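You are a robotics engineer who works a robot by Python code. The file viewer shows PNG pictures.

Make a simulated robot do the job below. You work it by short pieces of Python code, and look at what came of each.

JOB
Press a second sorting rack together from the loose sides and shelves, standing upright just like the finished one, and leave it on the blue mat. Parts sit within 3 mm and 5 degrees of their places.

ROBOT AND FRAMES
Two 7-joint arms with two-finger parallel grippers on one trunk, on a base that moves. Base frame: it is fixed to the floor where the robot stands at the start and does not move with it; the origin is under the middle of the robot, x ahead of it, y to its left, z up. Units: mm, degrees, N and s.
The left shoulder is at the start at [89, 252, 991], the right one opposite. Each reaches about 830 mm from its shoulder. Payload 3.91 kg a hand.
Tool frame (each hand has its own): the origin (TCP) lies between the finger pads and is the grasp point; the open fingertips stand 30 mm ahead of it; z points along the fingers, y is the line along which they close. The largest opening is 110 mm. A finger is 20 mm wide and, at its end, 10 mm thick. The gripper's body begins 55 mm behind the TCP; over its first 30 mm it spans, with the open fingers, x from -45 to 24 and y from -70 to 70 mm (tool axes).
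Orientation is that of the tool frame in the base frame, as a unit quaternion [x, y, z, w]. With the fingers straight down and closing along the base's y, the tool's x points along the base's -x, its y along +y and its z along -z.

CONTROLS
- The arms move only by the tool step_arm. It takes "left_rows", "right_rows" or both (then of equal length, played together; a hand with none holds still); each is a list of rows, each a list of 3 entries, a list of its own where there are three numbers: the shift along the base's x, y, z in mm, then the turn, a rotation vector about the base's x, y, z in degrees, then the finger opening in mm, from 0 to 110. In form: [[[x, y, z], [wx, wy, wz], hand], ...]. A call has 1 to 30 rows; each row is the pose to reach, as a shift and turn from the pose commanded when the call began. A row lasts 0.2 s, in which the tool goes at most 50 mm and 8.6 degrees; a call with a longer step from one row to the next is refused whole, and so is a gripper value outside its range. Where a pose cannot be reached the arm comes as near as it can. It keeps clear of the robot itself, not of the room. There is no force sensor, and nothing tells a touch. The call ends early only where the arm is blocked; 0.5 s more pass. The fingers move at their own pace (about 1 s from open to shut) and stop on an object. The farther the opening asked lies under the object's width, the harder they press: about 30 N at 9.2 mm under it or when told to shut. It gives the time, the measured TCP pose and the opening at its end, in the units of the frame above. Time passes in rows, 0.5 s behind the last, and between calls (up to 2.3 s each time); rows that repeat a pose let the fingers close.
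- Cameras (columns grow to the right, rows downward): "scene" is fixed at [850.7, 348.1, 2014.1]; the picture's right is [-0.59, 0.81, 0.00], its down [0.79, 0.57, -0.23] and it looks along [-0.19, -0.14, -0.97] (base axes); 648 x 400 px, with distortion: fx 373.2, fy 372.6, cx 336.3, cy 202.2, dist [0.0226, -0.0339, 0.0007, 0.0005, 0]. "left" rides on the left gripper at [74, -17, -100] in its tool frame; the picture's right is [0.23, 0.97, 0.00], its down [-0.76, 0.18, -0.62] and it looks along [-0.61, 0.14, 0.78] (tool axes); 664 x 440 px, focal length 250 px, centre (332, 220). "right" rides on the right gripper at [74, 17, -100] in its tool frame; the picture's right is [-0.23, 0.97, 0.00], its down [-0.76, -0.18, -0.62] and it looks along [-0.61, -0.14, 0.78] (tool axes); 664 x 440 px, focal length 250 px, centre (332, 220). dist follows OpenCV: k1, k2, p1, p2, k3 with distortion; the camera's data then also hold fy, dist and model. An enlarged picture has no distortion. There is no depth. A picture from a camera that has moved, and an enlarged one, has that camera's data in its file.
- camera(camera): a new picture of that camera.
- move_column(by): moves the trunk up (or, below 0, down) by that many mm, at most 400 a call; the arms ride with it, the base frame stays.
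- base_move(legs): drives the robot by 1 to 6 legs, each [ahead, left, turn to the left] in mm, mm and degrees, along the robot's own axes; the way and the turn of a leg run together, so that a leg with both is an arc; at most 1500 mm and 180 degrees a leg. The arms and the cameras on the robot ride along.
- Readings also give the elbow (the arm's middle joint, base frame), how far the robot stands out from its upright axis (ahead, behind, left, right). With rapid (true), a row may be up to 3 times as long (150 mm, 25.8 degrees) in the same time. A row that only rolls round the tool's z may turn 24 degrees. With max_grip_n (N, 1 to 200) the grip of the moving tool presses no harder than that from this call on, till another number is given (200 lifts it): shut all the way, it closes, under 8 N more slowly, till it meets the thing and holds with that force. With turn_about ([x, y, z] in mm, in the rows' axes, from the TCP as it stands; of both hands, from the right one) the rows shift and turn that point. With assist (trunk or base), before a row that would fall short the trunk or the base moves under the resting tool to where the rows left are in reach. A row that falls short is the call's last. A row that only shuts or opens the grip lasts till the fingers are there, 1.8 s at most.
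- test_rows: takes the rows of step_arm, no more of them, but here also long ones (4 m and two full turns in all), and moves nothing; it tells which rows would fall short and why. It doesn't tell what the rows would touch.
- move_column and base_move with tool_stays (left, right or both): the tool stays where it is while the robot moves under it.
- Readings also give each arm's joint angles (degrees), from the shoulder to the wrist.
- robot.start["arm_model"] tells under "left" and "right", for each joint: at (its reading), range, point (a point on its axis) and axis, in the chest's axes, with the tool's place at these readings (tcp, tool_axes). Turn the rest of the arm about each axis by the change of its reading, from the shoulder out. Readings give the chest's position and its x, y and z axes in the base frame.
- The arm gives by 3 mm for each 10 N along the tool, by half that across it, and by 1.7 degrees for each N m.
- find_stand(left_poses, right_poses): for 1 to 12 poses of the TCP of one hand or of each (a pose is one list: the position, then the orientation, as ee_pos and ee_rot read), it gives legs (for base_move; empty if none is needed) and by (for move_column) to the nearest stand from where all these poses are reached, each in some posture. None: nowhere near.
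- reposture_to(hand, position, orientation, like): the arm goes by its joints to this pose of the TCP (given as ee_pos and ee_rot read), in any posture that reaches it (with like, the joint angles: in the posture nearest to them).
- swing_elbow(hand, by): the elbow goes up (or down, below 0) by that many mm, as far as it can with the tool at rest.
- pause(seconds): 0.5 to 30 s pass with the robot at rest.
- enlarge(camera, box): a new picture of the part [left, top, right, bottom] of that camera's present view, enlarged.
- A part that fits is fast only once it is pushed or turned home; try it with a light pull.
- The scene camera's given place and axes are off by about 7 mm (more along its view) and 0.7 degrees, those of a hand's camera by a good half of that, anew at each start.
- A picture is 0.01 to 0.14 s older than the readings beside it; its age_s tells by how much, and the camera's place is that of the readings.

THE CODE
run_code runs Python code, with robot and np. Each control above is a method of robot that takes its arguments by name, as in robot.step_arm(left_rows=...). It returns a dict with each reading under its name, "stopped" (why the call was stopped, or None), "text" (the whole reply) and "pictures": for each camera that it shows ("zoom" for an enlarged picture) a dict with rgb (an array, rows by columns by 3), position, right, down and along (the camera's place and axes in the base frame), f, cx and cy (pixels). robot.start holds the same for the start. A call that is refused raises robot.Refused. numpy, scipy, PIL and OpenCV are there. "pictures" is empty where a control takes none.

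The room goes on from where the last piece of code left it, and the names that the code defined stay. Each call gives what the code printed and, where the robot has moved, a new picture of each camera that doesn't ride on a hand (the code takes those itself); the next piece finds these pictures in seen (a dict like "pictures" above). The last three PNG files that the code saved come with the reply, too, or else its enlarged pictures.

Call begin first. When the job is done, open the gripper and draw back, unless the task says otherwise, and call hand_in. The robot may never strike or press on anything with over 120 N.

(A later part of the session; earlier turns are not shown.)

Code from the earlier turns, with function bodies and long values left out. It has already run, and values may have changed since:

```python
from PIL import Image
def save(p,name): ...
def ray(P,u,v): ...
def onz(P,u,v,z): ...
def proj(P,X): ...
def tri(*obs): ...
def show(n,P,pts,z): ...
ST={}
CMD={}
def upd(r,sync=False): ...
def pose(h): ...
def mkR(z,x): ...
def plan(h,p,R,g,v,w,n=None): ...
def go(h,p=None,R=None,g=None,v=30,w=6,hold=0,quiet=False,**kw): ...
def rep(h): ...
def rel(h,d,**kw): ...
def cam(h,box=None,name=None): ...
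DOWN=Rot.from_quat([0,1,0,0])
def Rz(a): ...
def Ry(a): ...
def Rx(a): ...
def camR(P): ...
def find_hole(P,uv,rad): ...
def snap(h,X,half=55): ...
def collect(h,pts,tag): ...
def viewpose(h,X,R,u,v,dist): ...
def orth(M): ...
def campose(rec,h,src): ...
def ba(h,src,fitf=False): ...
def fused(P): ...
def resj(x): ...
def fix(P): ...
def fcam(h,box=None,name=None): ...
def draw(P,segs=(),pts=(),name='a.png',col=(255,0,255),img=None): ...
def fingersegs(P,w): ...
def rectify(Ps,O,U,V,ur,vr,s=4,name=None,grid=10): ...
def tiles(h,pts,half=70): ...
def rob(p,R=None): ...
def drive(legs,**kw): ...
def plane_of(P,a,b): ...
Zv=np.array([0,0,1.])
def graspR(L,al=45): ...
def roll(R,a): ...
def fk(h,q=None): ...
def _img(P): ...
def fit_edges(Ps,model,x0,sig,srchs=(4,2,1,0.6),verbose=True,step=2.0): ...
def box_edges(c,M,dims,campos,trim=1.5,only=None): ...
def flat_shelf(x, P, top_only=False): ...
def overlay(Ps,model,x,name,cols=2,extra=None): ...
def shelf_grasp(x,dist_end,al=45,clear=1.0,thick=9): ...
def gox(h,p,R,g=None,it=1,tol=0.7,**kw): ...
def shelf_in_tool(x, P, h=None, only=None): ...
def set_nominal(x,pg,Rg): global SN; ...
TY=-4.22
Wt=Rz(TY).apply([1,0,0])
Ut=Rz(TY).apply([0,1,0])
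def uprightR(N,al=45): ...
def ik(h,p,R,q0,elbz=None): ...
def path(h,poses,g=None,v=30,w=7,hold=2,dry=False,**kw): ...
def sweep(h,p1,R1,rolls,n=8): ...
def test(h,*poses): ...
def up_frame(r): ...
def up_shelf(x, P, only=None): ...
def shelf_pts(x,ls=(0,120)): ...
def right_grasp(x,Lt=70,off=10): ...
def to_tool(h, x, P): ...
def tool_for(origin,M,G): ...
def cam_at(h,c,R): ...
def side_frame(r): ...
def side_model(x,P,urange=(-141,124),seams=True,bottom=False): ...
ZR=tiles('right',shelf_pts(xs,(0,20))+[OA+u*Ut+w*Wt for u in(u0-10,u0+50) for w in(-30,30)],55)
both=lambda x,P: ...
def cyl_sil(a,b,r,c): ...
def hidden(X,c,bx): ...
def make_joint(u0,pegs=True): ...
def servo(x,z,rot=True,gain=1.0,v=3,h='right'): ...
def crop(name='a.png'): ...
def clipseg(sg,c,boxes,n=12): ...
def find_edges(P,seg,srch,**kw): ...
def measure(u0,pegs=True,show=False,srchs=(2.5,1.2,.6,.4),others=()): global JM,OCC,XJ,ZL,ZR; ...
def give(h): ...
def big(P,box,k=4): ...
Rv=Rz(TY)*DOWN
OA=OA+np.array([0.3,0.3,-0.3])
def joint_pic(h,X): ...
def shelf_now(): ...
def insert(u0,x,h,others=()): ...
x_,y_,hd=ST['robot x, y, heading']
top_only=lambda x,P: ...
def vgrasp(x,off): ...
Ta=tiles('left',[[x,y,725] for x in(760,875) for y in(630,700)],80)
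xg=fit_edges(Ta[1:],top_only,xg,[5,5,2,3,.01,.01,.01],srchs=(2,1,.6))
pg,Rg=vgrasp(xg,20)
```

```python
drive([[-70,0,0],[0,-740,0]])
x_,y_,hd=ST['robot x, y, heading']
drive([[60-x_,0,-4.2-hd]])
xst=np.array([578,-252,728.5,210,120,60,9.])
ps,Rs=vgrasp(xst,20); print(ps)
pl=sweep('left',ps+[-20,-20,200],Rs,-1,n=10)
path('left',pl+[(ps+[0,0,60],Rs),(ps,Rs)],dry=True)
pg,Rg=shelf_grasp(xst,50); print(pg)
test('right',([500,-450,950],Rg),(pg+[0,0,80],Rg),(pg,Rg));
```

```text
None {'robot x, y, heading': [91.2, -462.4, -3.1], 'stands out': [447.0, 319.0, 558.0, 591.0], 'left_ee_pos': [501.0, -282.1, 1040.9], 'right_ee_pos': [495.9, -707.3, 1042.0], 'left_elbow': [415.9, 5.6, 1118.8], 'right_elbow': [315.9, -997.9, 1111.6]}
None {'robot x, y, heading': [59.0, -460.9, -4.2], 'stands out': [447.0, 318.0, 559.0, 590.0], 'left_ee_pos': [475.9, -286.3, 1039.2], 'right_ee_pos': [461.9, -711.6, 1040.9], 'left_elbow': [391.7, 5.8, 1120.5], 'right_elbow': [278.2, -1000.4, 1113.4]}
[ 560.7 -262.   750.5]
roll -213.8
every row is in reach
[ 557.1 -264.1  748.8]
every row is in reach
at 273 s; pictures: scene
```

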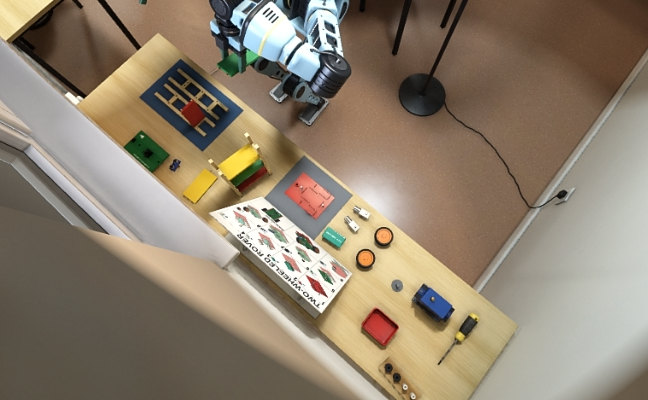

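```python
path('left',pl,w=7)
gox('left',ps+[0,0,25],Rs,v=20); print(ST['left_elbow'])
P=fcam('left',name='a.png')
gox('left',ps+[0,0,2],Rs,v=6,it=0)
rel('left',[0,0,-3.5],v=1.5,hold=2)
go('left',g=80,hold=5,quiet=True)
rel('left',[0,0,60],v=15,hold=2)
Ta=tiles('left',[np.r_[xst[:2],725]+[a,b,0] for a in(-60,60) for b in(-55,55)],80)
xg=fit_edges(Ta[1:],top_only,xst,[5,5,2,3,.01,.01,.01],srchs=(3,1.5,.6))
draw(Ta[0],[s for s in flat_shelf(xg,Ta[0]) if s is not None],name='b.png');
```

```text
left pos [ 539.3 -281.7  952.3] err [-1.4  0.3  1.8] rerr [-0.03, 0.11, -0.09] w 59.1 q [151.0, 47.5, -99.6, 113.4, -70.1, 92.2, 98.9]
left at [ 560.4 -260.8  776.9] miss [-0.3  1.2  1.4] cmd err [-1.3  0.5  2.7] rerr [-0.03, 0.11, -0.09] w 59.1
[418.7, 0.2, 1043.4]
left at [ 560.4 -263.   751.2] miss [-0.3 -1.  -1.3] cmd err [-1.2 -0.7  0.6] rerr [-0.03, 0.11, -0.09] w 59.1
left pos [ 560.7 -264.3  750.4] err [-0.9 -2.   3.3] rerr [0.05, 0.25, -0.09] w 59.1 q [132.0, 48.0, -112.5, 112.1, -92.1, 72.4, 97.8]
left pos [ 561.8 -262.4  808.7] err [ 0.2 -0.1  1.6] rerr [0.08, 0.14, -0.09] w 79.8 q [137.1, 49.5, -108.3, 113.7, -86.3, 78.8, 96.7]
fit [578.25, -252.64, 727.65, 210.08, 120.0, 59.99, 9.0] sd [0.02, 0.02, 0.05, 0.02, 0.01, 0.02, 0.01] n 254 inl 1.0 med 0.016
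at 290 s; pictures: scene, a.png, b.png
```

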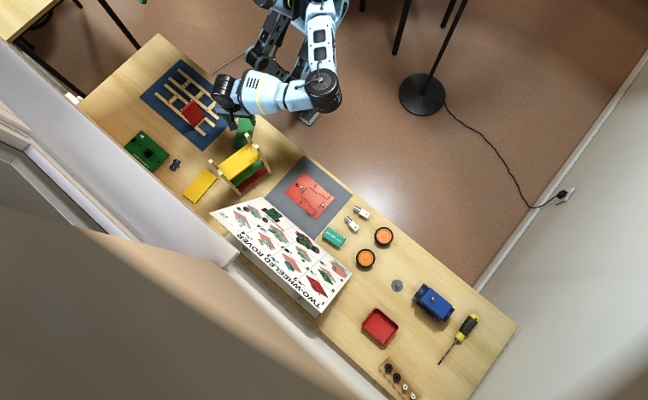

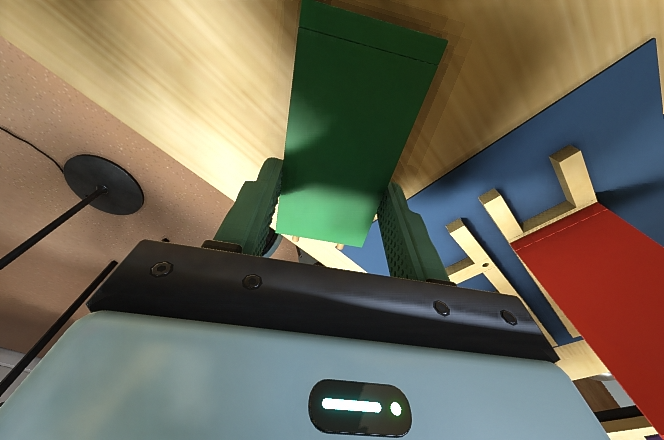

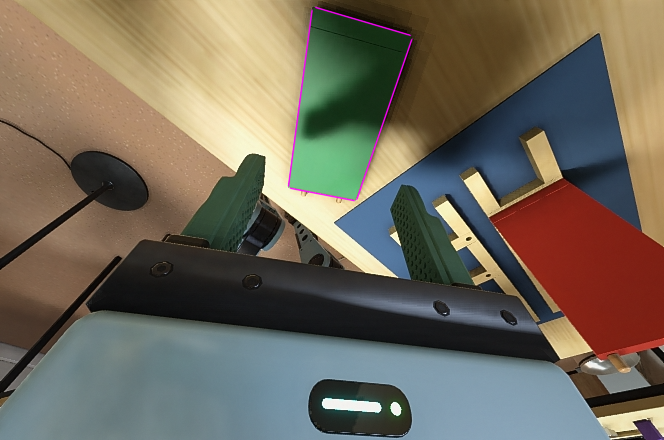

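```python
go('left',[530,-282,970],v=25,g=110,quiet=True)
pl=sweep('left',*rob([400,260,1100],Ry(-30)*DOWN),1,n=10); r=path('left',pl,dry=True)
if 'every row' in r['text']:
    path('left',pl,w=8)
    pg,Rg=shelf_grasp(xg,50)
    r=test('right',([500,-480,930],Rg),(pg+[-20,-20,80],Rg),(pg,Rg))
    if 'every row' in r['text']:
        path('right',[([500,-480,930],Rg),(pg+[-20,-20,80],Rg)],v=22,g=74)
        gox('right',pg+[0,0,20],Rg,v=12)
        Ta=tiles('right',[np.r_[xg[:2],725]+[a,b,0] for a in(-60,65) for b in(-55,55)],80)
        xg2=fit_edges(Ta[1:],top_only,xg,[5,5,3,3,.01,.01,.01],srchs=(3,1.5,.6))
        draw(Ta[0],[s for s in flat_shelf(xg2,Ta[0]) if s is not None],name='b.png');
```

```text
roll 214.2
every row is in reach
left pos [ 475.1 -231.5 1101.8] err [-1.7 -0.6  1.8] rerr [-0.28, 0.21, -0.03] w 109.8 q [156.4, 60.1, -70.1, 128.8, -75.5, 105.6, -109.0]
every row is in reach
right pos [ 536.3 -285.1  829.2] err [-1.1 -0.4  1.3] rerr [-0.13, 0.06, -0.15] w 73.9 q [124.2, -9.9, -98.4, 96.1, -136.5, 71.7, 82.8]
right at [ 557.8 -264.   767.6] miss [ 0.4  0.7 -0.3] cmd err [ 1.1  0.4 -0.3] rerr [-0.13, 0.06, -0.15] w 73.9
fit [578.82, -252.57, 728.04, 210.17, 120.0, 59.99, 9.0] sd [0.05, 0.04, 0.08, 0.02, 0.01, 0.01, 0.01] n 191 inl 0.99 med 0.025
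at 307 s; pictures: scene, b.png
```

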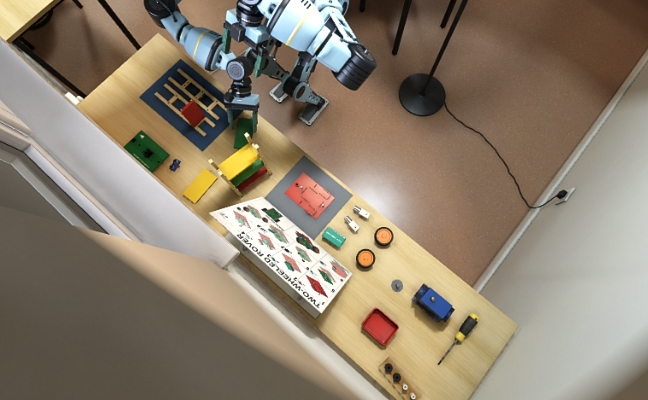

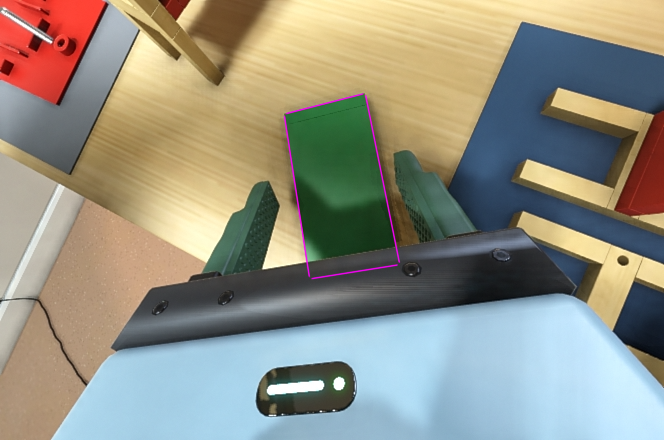

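```python
pg,Rg=shelf_grasp(xg2,50)
gox('right',pg,Rg,v=6)
go('right',g=40,hold=7)
def gt_from_flat(x,h):
    p,R=pose(h); L=Rz(x[3]).apply([1,0,0]); N=-Zv   # +U normal is the face that lay on the table
    M=np.stack([L,np.cross(N,L),N],1)
    return R.inv().apply(np.array([x[0],x[1],x[2]-4.5])-60*L-p),R.inv().as_matrix()@M
GT=gt_from_flat(xg2,'right'); HOLD='right'; print(GT[0],GT[1].round(2))
rel('right',[0,0,30],v=8,hold=1)
P=fcam('right',name='a.png')
path('right',[([520,-310,840],Rg),([470,-450,915],Rg),([500,-560,950],Rg)],v=20)
ph,Rh=tool_for(OA+[0,0,30],up_frame([0,0,0]),GT); print(ph)
pr=sweep('right',[570,-600,960],Rh,1,n=8); r=path('right',pr+[(ph+[0,-30,40],Rh),(ph,Rh),(ph-[0,0,40],Rh)],dry=True)
```

```text
right at [ 557.  -265.7  749.6] miss [-0.9 -1.   1.3] cmd err [-0.9 -1.5  2.5] rerr [-0.11, 0.18, -0.33] w 73.8
right pos [ 556.7 -266.   749.6] err [-1.2 -1.8  2.5] rerr [-0.02, 0.09, -0.2] w 58.8 q [115.2, -14.3, -105.2, 83.8, -144.2, 63.7, 83.0]
[42.4 -0.8 79.1] [[-0.7 -0.  -0.7]
 [ 0.  -1.   0. ]
 [-0.7 -0.   0.7]]
right pos [ 557.1 -264.2  778.3] err [-0.8  0.   1.2] rerr [-0.02, 0.09, -0.2] w 58.8 q [119.1, -14.0, -103.1, 85.9, -140.4, 65.4, 82.1]
right pos [ 500.  -559.9  950.8] err [0.  0.1 0.8] rerr [-0.02, 0.09, -0.2] w 58.8 q [133.5, 41.5, -84.3, 139.2, -118.3, 74.0, 69.4]
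[ 634.2 -509.3  847.5]
roll 139.3
every row is in reach
at 316 s; pictures: scene, a.png
```

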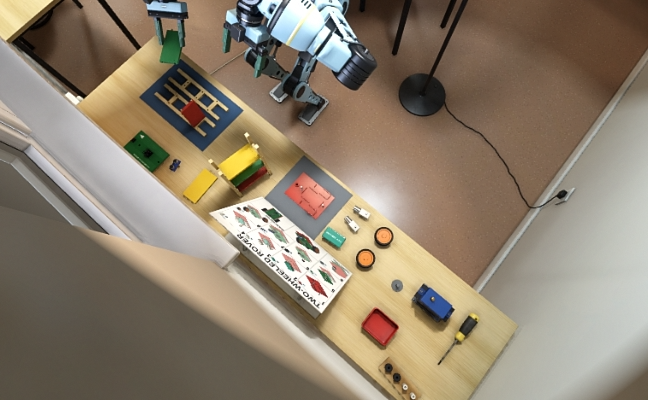

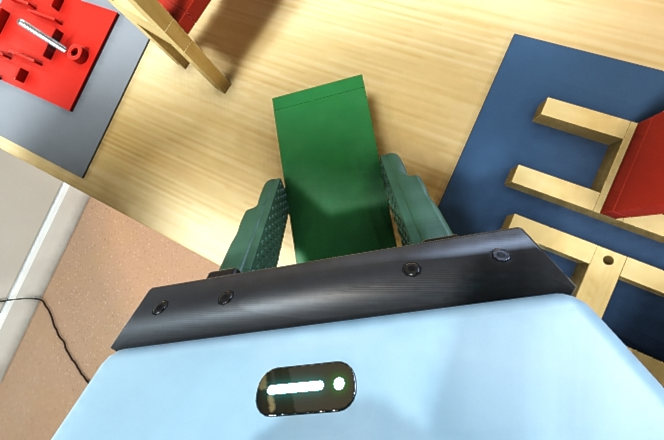

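```python
path('right',pr,w=6)
go('right',ph+[0,-25,30],Rh,v=20,quiet=True)
gox('right',ph+[0,0,-8],Rh,v=12)
Ro=Rz(TY-8)*Ry(-38)*DOWN
def observe(u0):
    po=cam_at('left',np.array([410,-365,845])+(u0-68)*Ut,Ro)
    path('left',[(po+[-40,20,130],Ro),(po+[-10,0,30],Ro),(po,Ro)],v=22,g=110)
observe(0)
XJ=None
x=measure(0,show=True,others=(68,),srchs=(4,2,1,.5)); save(ZR[0],'c.png')
```

```text
right pos [ 571.1 -599.4  960. ] err [1.1 0.6 0. ] rerr [0.09, -0.01, 0.2] w 58.8 q [124.4, 46.4, -75.5, 103.9, -62.2, 65.7, 145.3]
right at [ 635.4 -509.3  839.5] miss [ 1.2  0.  -0. ] cmd err [1.1 0.1 0.8] rerr [0.09, -0.01, 0.2] w 58.8
left pos [ 527.6 -442.1  812.9] err [-1.  -0.5  1.5] rerr [-0.03, -0.03, -0.05] w 109.8 q [126.1, 25.1, -103.7, 129.4, -135.0, 85.5, -78.0]
shelf rel rung W,U,Z [0.37, -2.09, 24.06] rot [0.01, 0.03, 0.29] | camR [0.9, 0.7, -0.3, 0.1, -0.1, -0.1] camL [0.5, -0.4, 0.7, -0.1, -0.1, -0.0] | off [-0.8, -2.3, 2.0, -0.1, 0.0, 0.1]
at 332 s; pictures: scene, a.png, b.png, c.png
```

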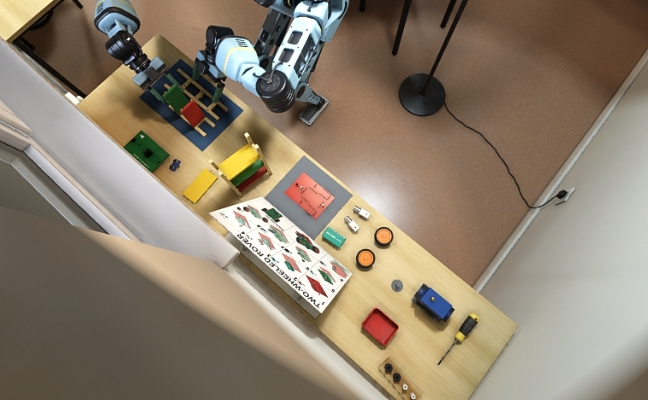

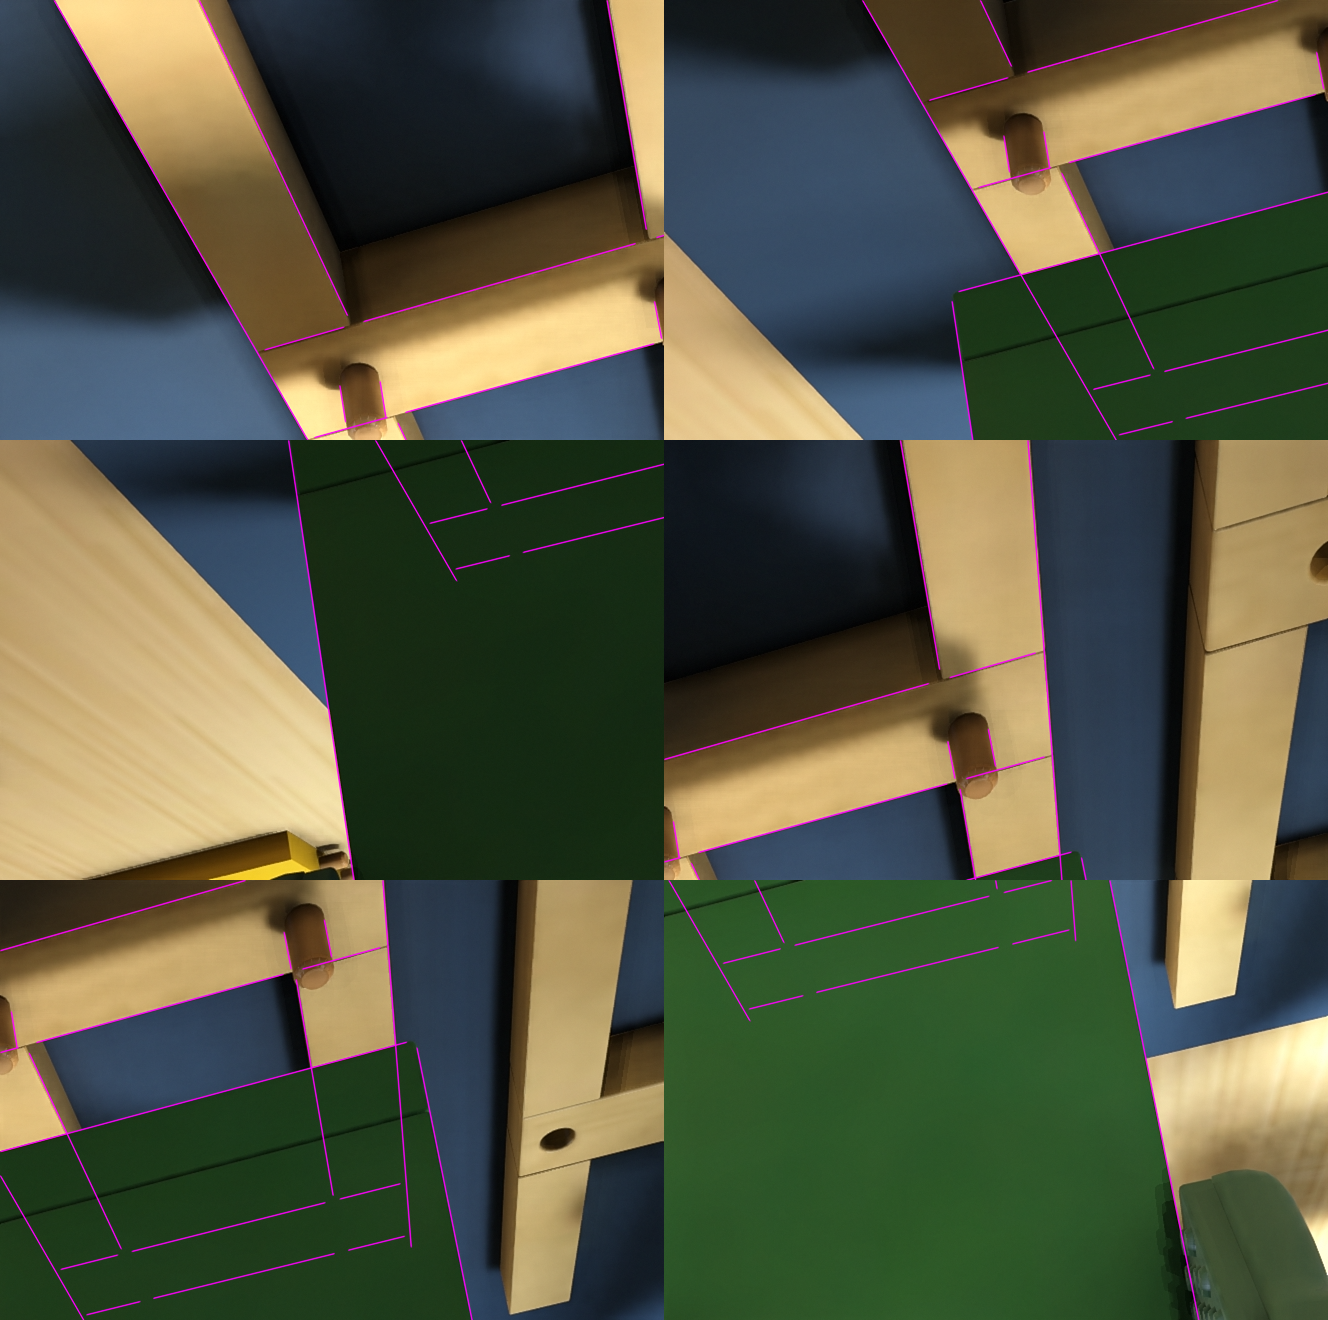

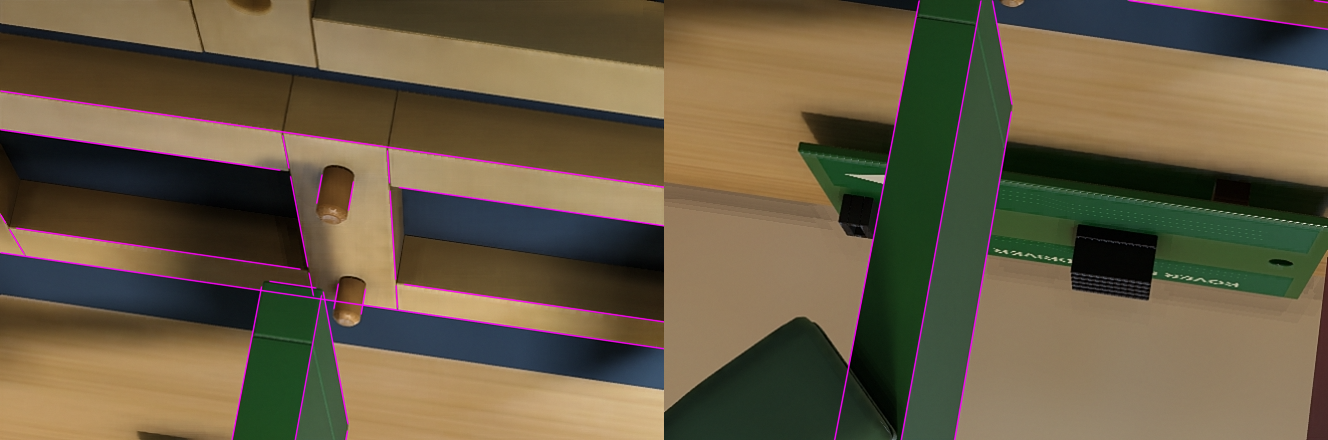

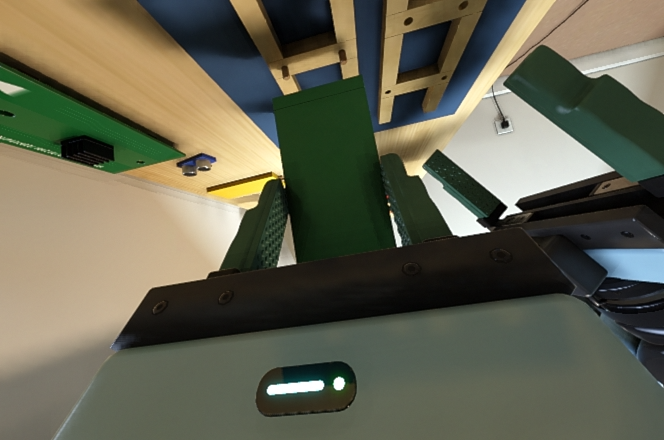

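```python
x,ok=insert(0,x,'right',others=(68,))
U0=0
if ok:
    rel('right',[0,0,-9],v=2,hold=5)
    rel('right',[0,0,9],v=3,hold=2); crop('a.png')
    rel('right',[0,0,4],v=1,hold=3); crop('b.png')
else: crop('a.png')
```

```text
right pos [ 633.2 -506.4  825.2] err [-0.7  0.9  0.1] rerr [0.1, -0.01, 0.12] w 58.8 q [112.8, 28.2, -83.5, 86.3, -72.2, 53.4, 138.5]
shelf rel rung W,U,Z [-0.15, 0.28, 8.91] rot [-0.03, 0.05, -0.18] | camR [-0.6, 1.0, 0.1, -0.2, -0.1, -0.0] camL [0.7, -0.4, 0.6, -0.1, -0.1, -0.0] | off [0.9, -2.7, 1.2, -0.1, 0.1, -0.0]
right pos [ 635.  -506.9  824.8] err [1.  0.5 1.3] rerr [0.1, -0.01, 0.12] w 58.8 q [112.7, 28.2, -83.6, 86.3, -72.3, 53.3, 138.5]
shelf rel rung W,U,Z [-0.11, 0.27, 8.43] rot [0.03, 0.03, -0.19] | camR [0.7, 1.0, 0.7, -0.2, -0.1, -0.0] camL [0.6, -0.2, 0.4, -0.0, -0.1, 0.0] | off [-0.9, -2.3, 1.1, -0.1, 0.1, -0.0]
   over 1.1
right pos [ 633.2 -508.   820.8] err [-0.8 -0.4 -1.1] rerr [0.02, -0.08, 0.09] w 58.8 q [112.5, 28.3, -83.6, 86.4, -72.4, 53.1, 138.3]
shelf rel rung W,U,Z [-0.3, -0.22, 5.62] rot [0.05, -0.0, -0.08] | camR [-0.7, 0.4, -0.2, -0.2, -0.1, -0.1] camL [0.2, -0.3, 0.5, -0.0, -0.1, -0.1] | off [0.5, -1.5, 2.3, 0.0, 0.1, 0.1]
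   over -0.1
right pos [ 632.8 -507.3  820.3] err [-1.2  0.3 -0. ] rerr [0.02, -0.08, 0.09] w 58.8 q [112.4, 28.2, -83.7, 86.4, -72.4, 53.1, 138.3]
shelf rel rung W,U,Z [-0.19, 0.14, 4.56] rot [0.0, -0.03, 0.11] | camR [-0.8, 0.8, 0.2, -0.1, -0.1, -0.3] camL [-0.2, -0.1, 0.5, -0.0, -0.1, -0.3] | off [1.1, -1.8, 1.8, -0.0, 0.1, 0.3]
   over 0.4
right pos [ 633.9 -506.6  818.3] err [-0.1  1.  -0.4] rerr [0.02, -0.02, -0.06] w 58.8 q [112.3, 28.2, -83.7, 86.3, -72.5, 53.0, 138.2]
shelf rel rung W,U,Z [-0.18, 0.14, 3.39] rot [0.01, 0.0, 0.1] | camR [-0.1, 1.3, -0.6, -0.1, -0.1, -0.4] camL [-0.2, -0.1, 0.5, -0.0, -0.1, -0.3] | off [0.1, -2.6, 2.6, -0.0, 0.0, 0.4]
   over 0.9
right pos [ 634.  -507.5  817.1] err [-0.   0.1 -0. ] rerr [0.05, -0.05, 0.01] w 58.8 q [112.1, 28.1, -83.8, 86.1, -72.6, 52.9, 138.0]
shelf rel rung W,U,Z [0.1, 0.2, 1.21] rot [-0.09, -0.07, -0.04] | camR [-0.2, 0.9, -0.1, 0.0, -0.0, -0.2] camL [-0.1, 0.2, 0.5, -0.0, -0.0, -0.1] | off [0.2, -1.7, 1.6, -0.1, 0.0, 0.2]
   over 0.3
right pos [ 634.2 -507.2  815.1] err [ 0.2  0.4 -0.4] rerr [0.03, 0.07, 0.15] w 58.8 q [112.0, 28.1, -83.7, 85.9, -72.5, 52.9, 137.8]
shelf rel rung W,U,Z [0.34, -0.4, -0.21] rot [-0.09, -0.0, -0.16] | camR [-0.3, 1.3, -1.1, -0.0, 0.0, 0.1] camL [0.3, 0.1, 0.4, -0.0, -0.1, -0.0] | off [0.5, -2.5, 2.2, -0.1, -0.0, -0.0]
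   over 0.5
right pos [ 633.9 -507.2  814.8] err [-0.1  0.4  8.3] rerr [0.82, -0.13, -0.09] w 58.8 q [111.4, 28.2, -83.3, 85.8, -72.1, 52.5, 137.1]
right pos [ 632.7 -507.2  816.8] err [-1.3  0.4  1.3] rerr [0.38, -0.19, -0.12] w 58.8 q [111.8, 28.3, -83.6, 86.3, -72.7, 52.5, 138.0]
right pos [ 634.4 -506.3  820. ] err [0.4 1.3 0.5] rerr [-0.16, -0.05, 0.02] w 58.8 q [112.3, 28.0, -83.6, 86.0, -72.5, 53.2, 138.3]
at 343 s; pictures: scene, a.png, b.png
```

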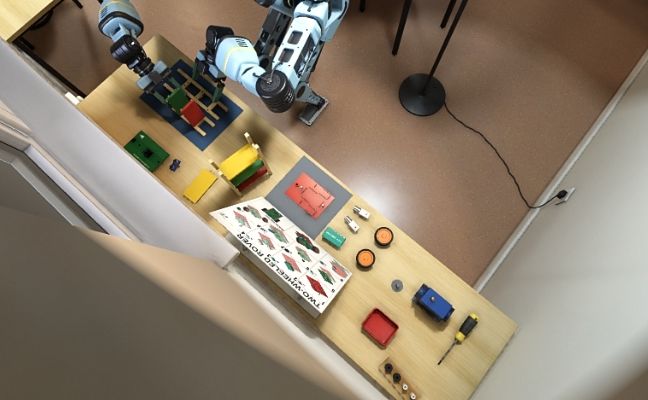

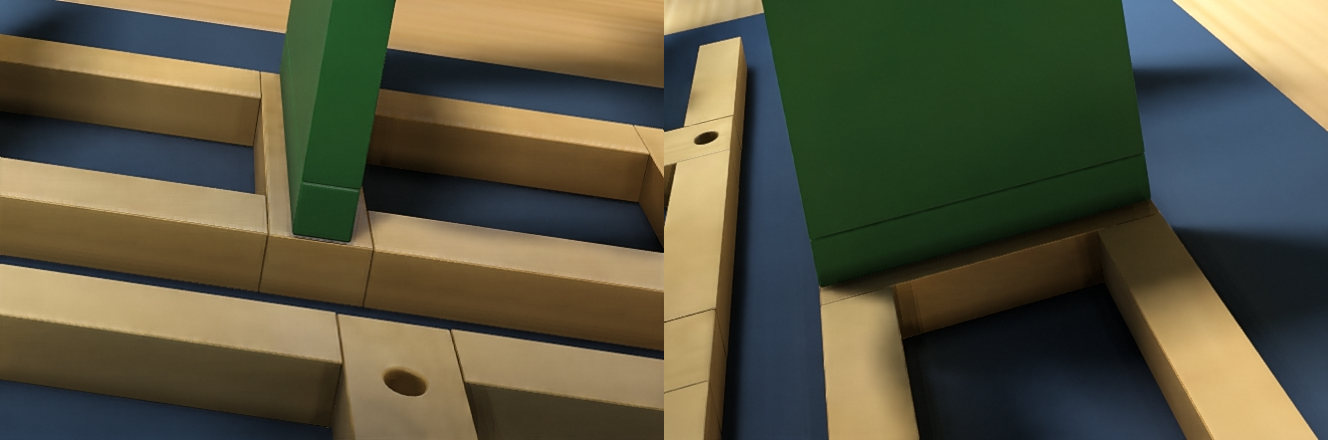

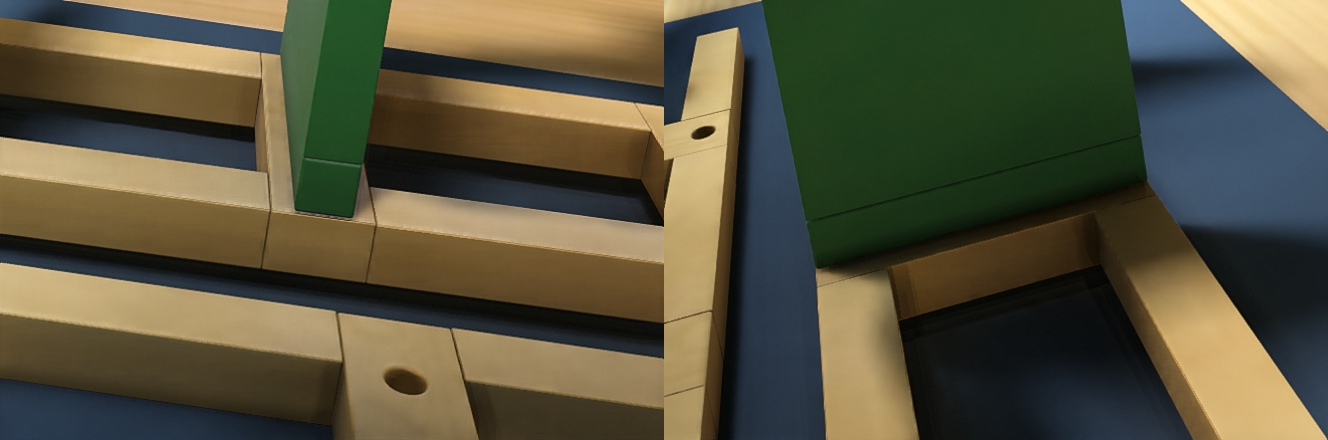

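```python
rel('right',[0,0,-4.7],v=1,hold=3)
x=measure(0,pegs=False,others=(68,),srchs=(2,1,.5))
top=OA+68*Ut+[0,0,120]
path('left',[([510,-420,900],Rz(TY)*Ry(-20)*DOWN),(top+[-50,0,80],Rv),(top+[0,0,60],Rv)],g=26,v=20)
Ta=tiles('left',[OA+68*Ut+w*Wt+u*Ut+[0,0,z] for w in(-30,30) for u in(-40,50) for z in(0,120)],60)
JM=make_joint(68,False)
OCC=[(OA+68*Ut,side_frame([0,0,0]),np.array([-32,-6.5,-1.5]),np.array([32,6.5,122])),(OA,side_frame([0,0,0]),np.array([-32,-6.5,-1.5]),np.array([32,6.5,122]))]
xx=fit_edges(Ta[1:],JM,np.r_[np.zeros(6),8.88,np.zeros(12)],[1,1,1,1,1,1,.1]+[2,2,2,.1,.1,.3]*2,srchs=(2.5,1.2,.6)); OCC=[]
overlay(Ta[1:],JM,xx,'a.png')
```

```text
right pos [ 634.  -508.2  815.1] err [-0.  -0.6  0.3] rerr [0.56, -0.07, 0.02] w 58.8 q [111.6, 28.2, -83.4, 86.0, -72.4, 52.7, 137.5]
shelf rel rung W,U,Z [0.05, -0.11, -0.19] rot [-0.24, -0.11, -0.14] | camR [-0.1, 0.3, -0.9, 0.0, 0.0, -0.0] camL [0.6, -1.1, -0.0, -0.1, -0.1, -0.0] | off [0.1, -2.0, 2.0, -0.8, -0.1, 0.1]
left pos [ 639.4 -417.5  913.6] err [-2.2 -1.9  1.9] rerr [-0.0, -0.11, -0.14] w 26.4 q [131.3, 20.3, -86.0, 81.4, -84.7, 97.1, -118.5]
fit [-0.44, 0.08, 2.14, 0.0, -0.21, -0.16, 8.66, -0.0, 0.0, -0.0, -0.0, -0.0, -0.0, 0.03, -1.24, -0.27, 0.06, 0.03, -0.07] sd [0.1, 0.05, 0.41, 0.11, 0.11, 0.04, 0.03, 2.0, 2.0, 2.0, 0.1, 0.1, 0.3, 0.04, 0.03, 0.17, 0.11, 0.1, 0.03] n 757 inl 0.91 med 0.025
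at 348 s; pictures: scene, a.png
```

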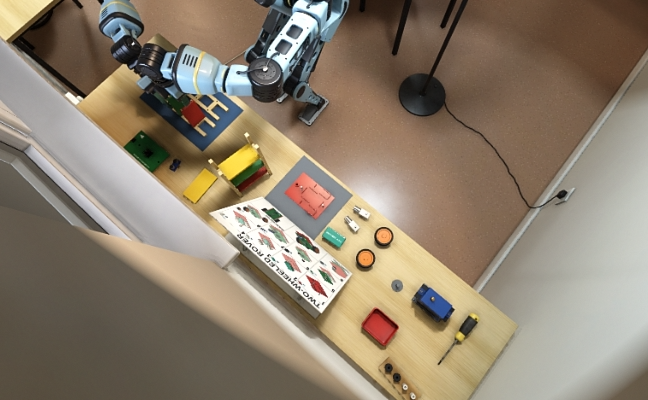

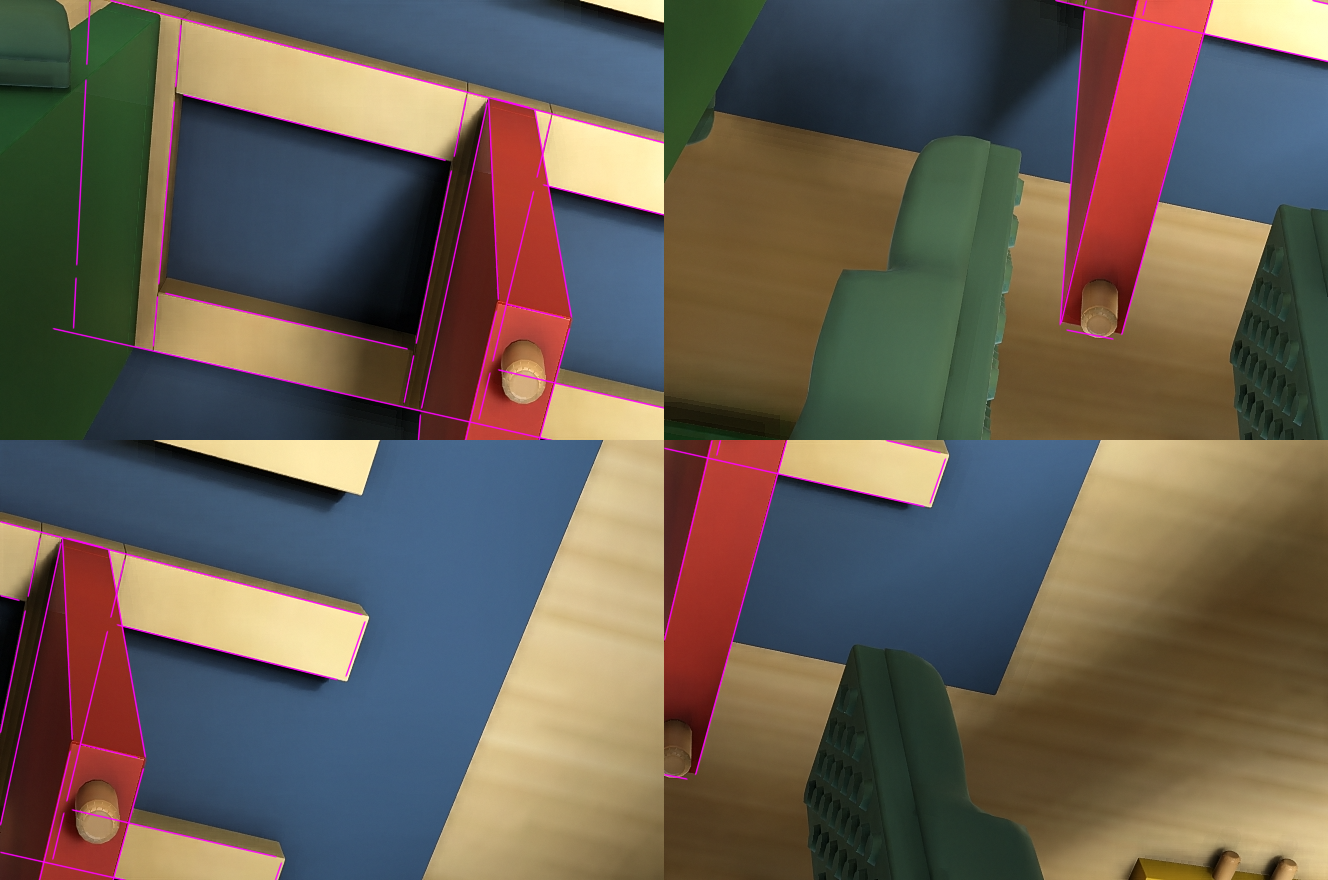

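```python
go('right',g=80,hold=5,quiet=True)
rel('right',-Ut*60+[0,0,30],v=12,hold=1,quiet=True)
gox('left',top+[-0.4,-1.2,9],Rv,v=10)
go('left',g=0,hold=6)
O=OA+68*Ut
def foot(): return fcam('left',[290,45,400,118])
a=foot()
rel('left',[0,0,-13],v=2,hold=5); b=foot()
rel('left',[0,0,13],v=3,hold=2); c=foot()
rel('left',[0,0,4.5],v=1,hold=3); d=foot()
Image.fromarray(np.vstack([np.hstack([a['rgb'],b['rgb']]),np.hstack([c['rgb'],d['rgb']])])).save('a.png')
```

```text
left at [ 641.  -416.7  859.4] miss [-0.2  0.1 -1.3] cmd err [-2.2 -0.7 -0.3] rerr [-0.0, -0.11, -0.14] w 26.4
left pos [ 641.  -416.6  859.4] err [-2.2 -0.6 -0.3] rerr [-0.0, -0.11, -0.14] w 7.9 q [126.4, 20.6, -89.2, 82.2, -88.4, 91.9, -118.6]
left pos [ 640.9 -417.   859.3] err [-2.3 -1.  12.6] rerr [-0.01, -0.34, -0.25] w 7.9 q [126.3, 20.5, -89.1, 82.0, -88.6, 91.9, -118.7]
left pos [ 640.7 -417.2  861.7] err [-2.5 -1.2  2. ] rerr [0.0, 0.0, -0.14] w 7.9 q [126.4, 20.7, -88.9, 82.2, -88.4, 92.0, -118.6]
left pos [ 641.1 -417.5  865.5] err [-2.1 -1.5  1.3] rerr [0.0, 0.0, -0.14] w 7.9 q [126.7, 20.6, -88.7, 82.3, -88.1, 92.4, -118.5]
at 361 s; pictures: scene, a.png
```

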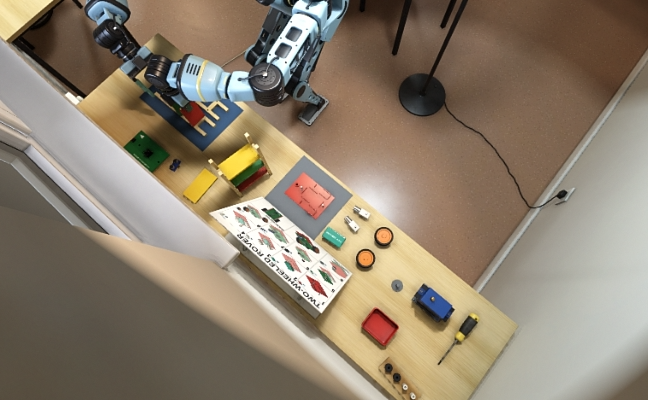

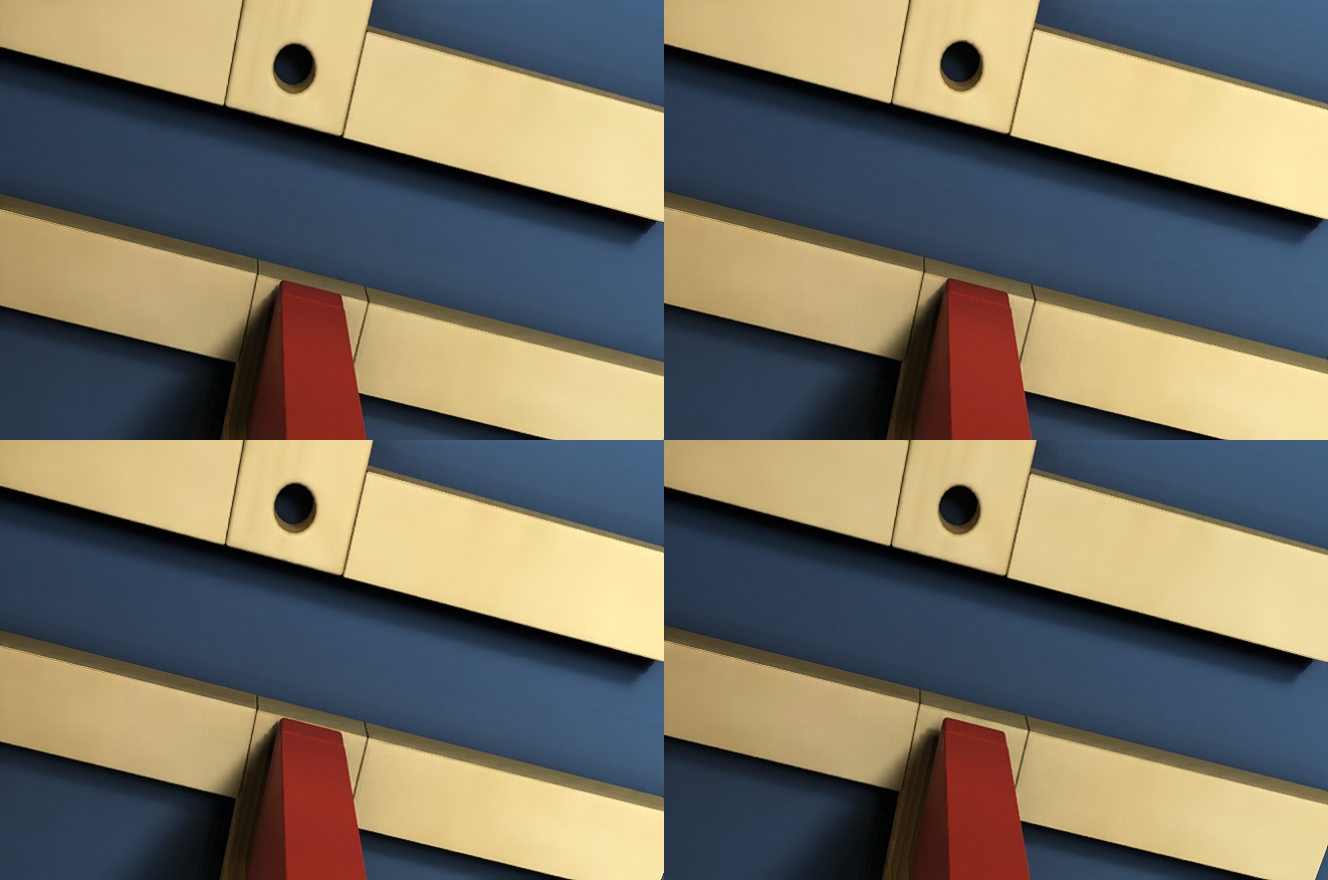

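```python
def pull_test(h='left',lift=4.5,name='a.png'):
    a=foot(); rel(h,[0,0,lift],v=1,hold=3); b=foot()
    Image.fromarray(np.hstack([a['rgb'],b['rgb']])).save(name)
rel('left',[0,0,-6],v=1.5,hold=2)
go('left',g=26,hold=4,quiet=True)
rel('left',[0,0,30],v=10,hold=1,quiet=True)
go('left',g=0,hold=4,quiet=True)
gox('left',top+[-0.4,-1.2,32],Rv,v=4,it=0)
rel('left',[0,0,-12],v=2,hold=1)
e=pose('left')[0][2]-CMD['left'][0][2]
rel('left',[0,0,-(22-e)],v=2,hold=8)
rel('left',[0,0,28],v=6,hold=1)
go('left',g=26,hold=4,quiet=True)
gox('left',top+[-0.4,-1.2,9],Rv,v=10,it=0)
go('left',g=0,hold=6,quiet=True)
pull_test()
```

```text
left pos [ 640.8 -417.2  861.1] err [-2.4 -1.2  2.9] rerr [0.0, 0.0, -0.14] w 7.9 q [126.3, 20.7, -88.9, 82.3, -88.5, 92.0, -118.5]
left at [ 641.4 -416.8  882.6] miss [ 0.2 -0.  -1.1] cmd err [-1.  -1.2  0.4] rerr [0.0, 0.0, -0.14] w 0.1
left pos [ 641.1 -416.2  880.8] err [-1.3 -0.6 10.6] rerr [-0.13, -0.34, -0.14] w 0.1 q [127.7, 20.7, -87.6, 82.0, -87.3, 93.8, -118.7]
left pos [ 641.  -416.4  880.8] err [-1.4 -0.8 22. ] rerr [-0.36, -0.45, -0.14] w 0.1 q [127.6, 20.6, -87.4, 81.9, -87.6, 93.6, -118.9]
left pos [ 641.  -415.7  888.9] err [-1.4 -0.1  2.1] rerr [-0.0, -0.11, -0.25] w 0.1 q [128.3, 20.6, -87.1, 82.1, -87.0, 94.8, -118.5]
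left at [ 640.3 -417.   860.2] miss [-0.9 -0.2 -0.5] cmd err [-1.8 -0.3  1.1] rerr [-0.0, -0.11, -0.25] w 26.3
left pos [ 641.2 -419.7  864.8] err [-0.9 -3.   1.2] rerr [-0.0, -0.11, -0.14] w 7.9 q [126.2, 20.6, -88.0, 82.4, -88.7, 92.8, -118.3]
at 380 s; pictures: scene, a.png
```

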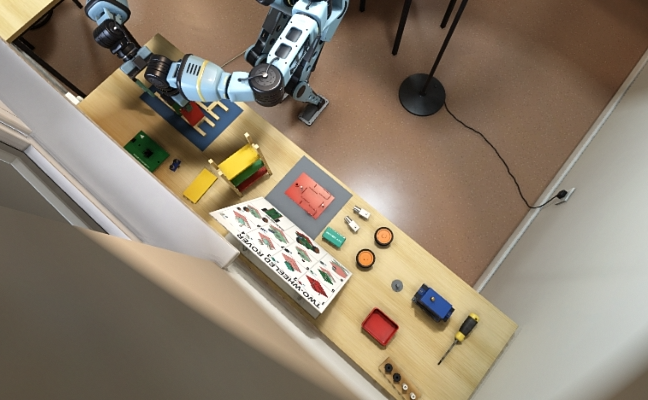

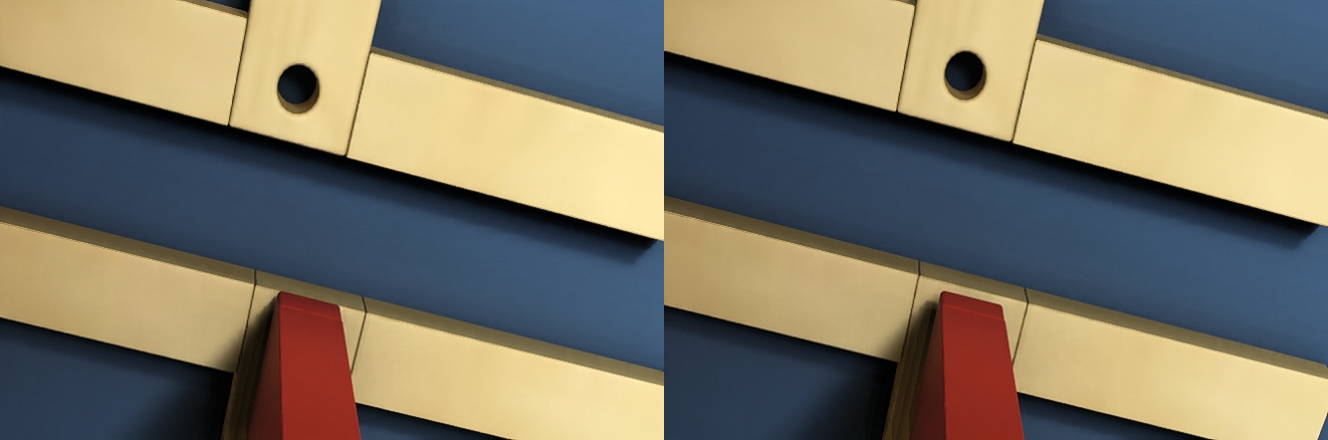

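```python
rel('left',[0,1.5,-7],v=1.5,hold=3)
go('left',g=30,hold=4,quiet=True)
rel('left',[0,0,55],v=12,quiet=True)
rel('right',-Ut*60+[0,0,40],v=20,quiet=True)
Ro2=Rz(TY-8)*Ry(-45)*DOWN
po=cam_at('left',[445,-415,800],Ro2); print(po)
r=test('left',([540,-420,930],Rz(TY)*Ry(-25)*DOWN),(po+[-25,0,60],Ro2),(po,Ro2))
if 'every row' in r['text']:
    path('left',[([540,-420,930],Rz(TY)*Ry(-25)*DOWN),(po+[-25,0,60],Ro2),(po,Ro2)],g=110,v=18)
    P=fcam('left',name='b.png')
    a=fix(snap('left',OA+68*Ut-30*Wt,55)); b=fix(snap('left',OA-30*Wt,55))
    Image.fromarray(np.hstack([big(a,[222,120,442,300],3),big(b,[222,120,442,300],3)])).save('a.png')
```

```text
left pos [ 639.9 -415.3  860. ] err [-2.2 -0.1  3.4] rerr [-0.12, -0.11, -0.25] w 7.9 q [125.7, 21.0, -88.1, 82.8, -89.1, 92.2, -118.4]
[ 571.7 -424.5  781.6]
every row is in reach
left pos [ 569.7 -424.1  783.2] err [-2.   0.4  1.6] rerr [-0.05, -0.07, 0.02] w 110.0 q [121.0, 29.2, -107.4, 125.5, -149.8, 80.6, -79.9]
at 389 s; pictures: scene, b.png, a.png
```

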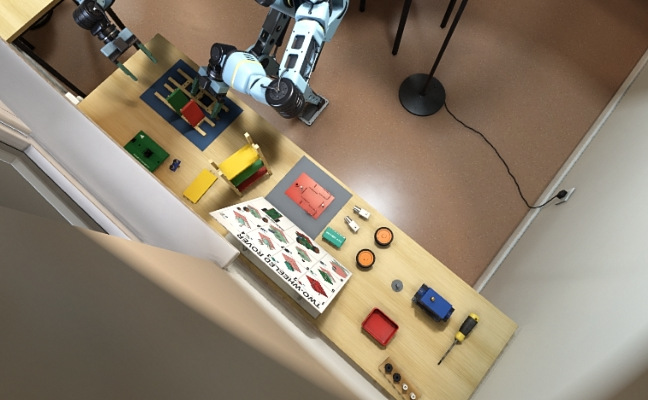

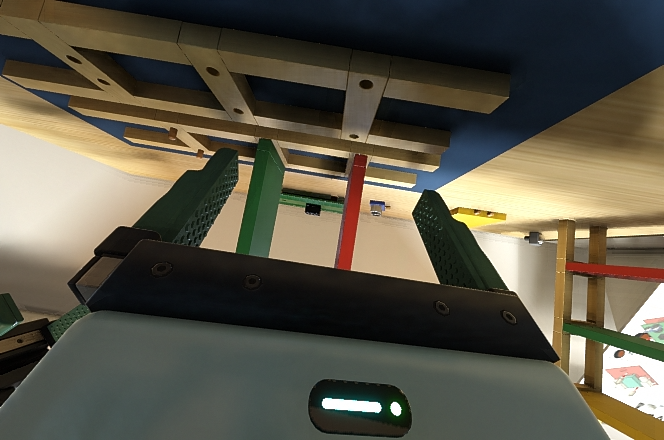

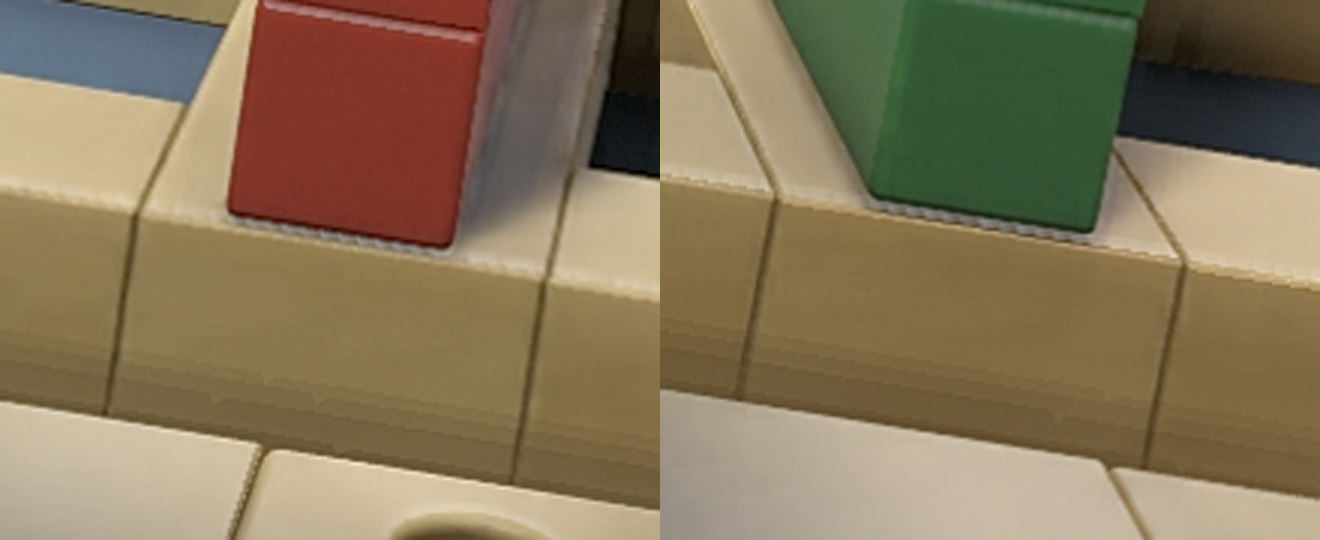

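```python
path('left',[(po+[-40,0,50],Ro2),([480,-400,950],Rz(TY)*Ry(-30)*DOWN),rob([390,260,1120],Ry(-35)*DOWN)],v=22)
go('right',[540,-680,980],v=25,g=110,quiet=True)
pr=sweep('right',*rob([420,-200,1060],Ry(-20)*DOWN),-1,n=10); r=path('right',pr,dry=True)
if 'every row' in r['text']: path('right',pr,w=8)
print(ST['stands out'],ST['left_elbow'],fk('left')[0][4:])
q=(Rz(-1)*DOWN).as_quat().tolist()
print(robot.find_stand(right_poses=[[835,-255,750]+q,[835,-255,900]+q])['text'])
```

```text
left pos [ 464.9 -232.  1121.8] err [-1.9 -1.8  1.8] rerr [-0.1, 0.17, -0.04] w 110.0 q [154.6, 60.1, -64.7, 131.3, -77.4, 107.3, -107.3]
roll -278.8
every row is in reach
right pos [ 462.  -691.5 1059.3] err [-1.  -0.4 -0.7] rerr [-0.01, 0.3, 0.36] w 109.6 q [146.9, 48.8, -71.8, 125.3, -76.4, 105.2, -101.6]
[440.0, 317.0, 598.0, 555.0] [341.5, 47.7, 1130.6] [[ 357.5  -33.7 1191.5]
 [ 356.9 -224.5 1276.4]
 [ 388.3 -226.9 1231.2]
 [ 465.2 -232.7 1120.4]]
legs: [[300.0, 225.0, 0.0]]
by: 0.0
at 404 s; pictures: scene
```

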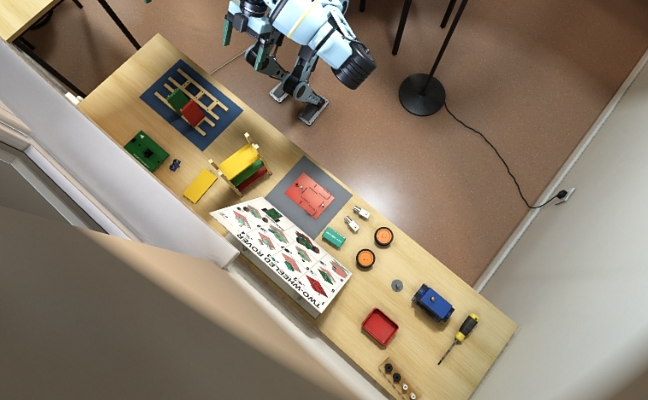

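```python
drive([[0,280,0],[150,0,0]])
Ry_=Rz(-1)*Ry(-10)*DOWN
r=test('right',([760,-330,960],Ry_),([815,-258,800],Rz(-1)*DOWN),([815,-258,750],Rz(-1)*DOWN))
go('right',[760,-330,960],Ry_,v=20,hold=2)
print(fk('right')[0][3:])
P=fcam('right',name='a.png')
Ta=tiles('right',[[x,y,725] for x in(760,900) for y in(-290,-205)],55)
rectify(Ta,[0,0,728],[0,1,0],[1,0,0],(-340,-120),(740,930),4,'b.png');
```

```text
None {'robot x, y, heading': [234.7, -201.8, -4.0], 'stands out': [440.0, 318.0, 598.0, 555.0], 'left_ee_pos': [634.8, 29.4, 1121.3], 'right_ee_pos': [631.3, -429.8, 1059.1], 'left_elbow': [505.1, 305.8, 1134.3], 'right_elbow': [496.8, -703.4, 1129.0]}
every row is in reach
right pos [ 761.5 -328.7  958.7] err [ 1.5  1.3 -1.3] rerr [-0.04, -0.1, 0.08] w 109.6 q [135.0, 26.0, -82.8, 97.4, -88.4, 96.8, -111.6]
[[ 591.5 -598.  1085.4]
 [ 653.3 -519.3 1108.8]
 [ 727.  -327.5 1146.5]
 [ 736.7 -327.7 1092.4]
 [ 760.3 -328.1  959.4]]
at 411 s; pictures: scene, a.png, b.png
```

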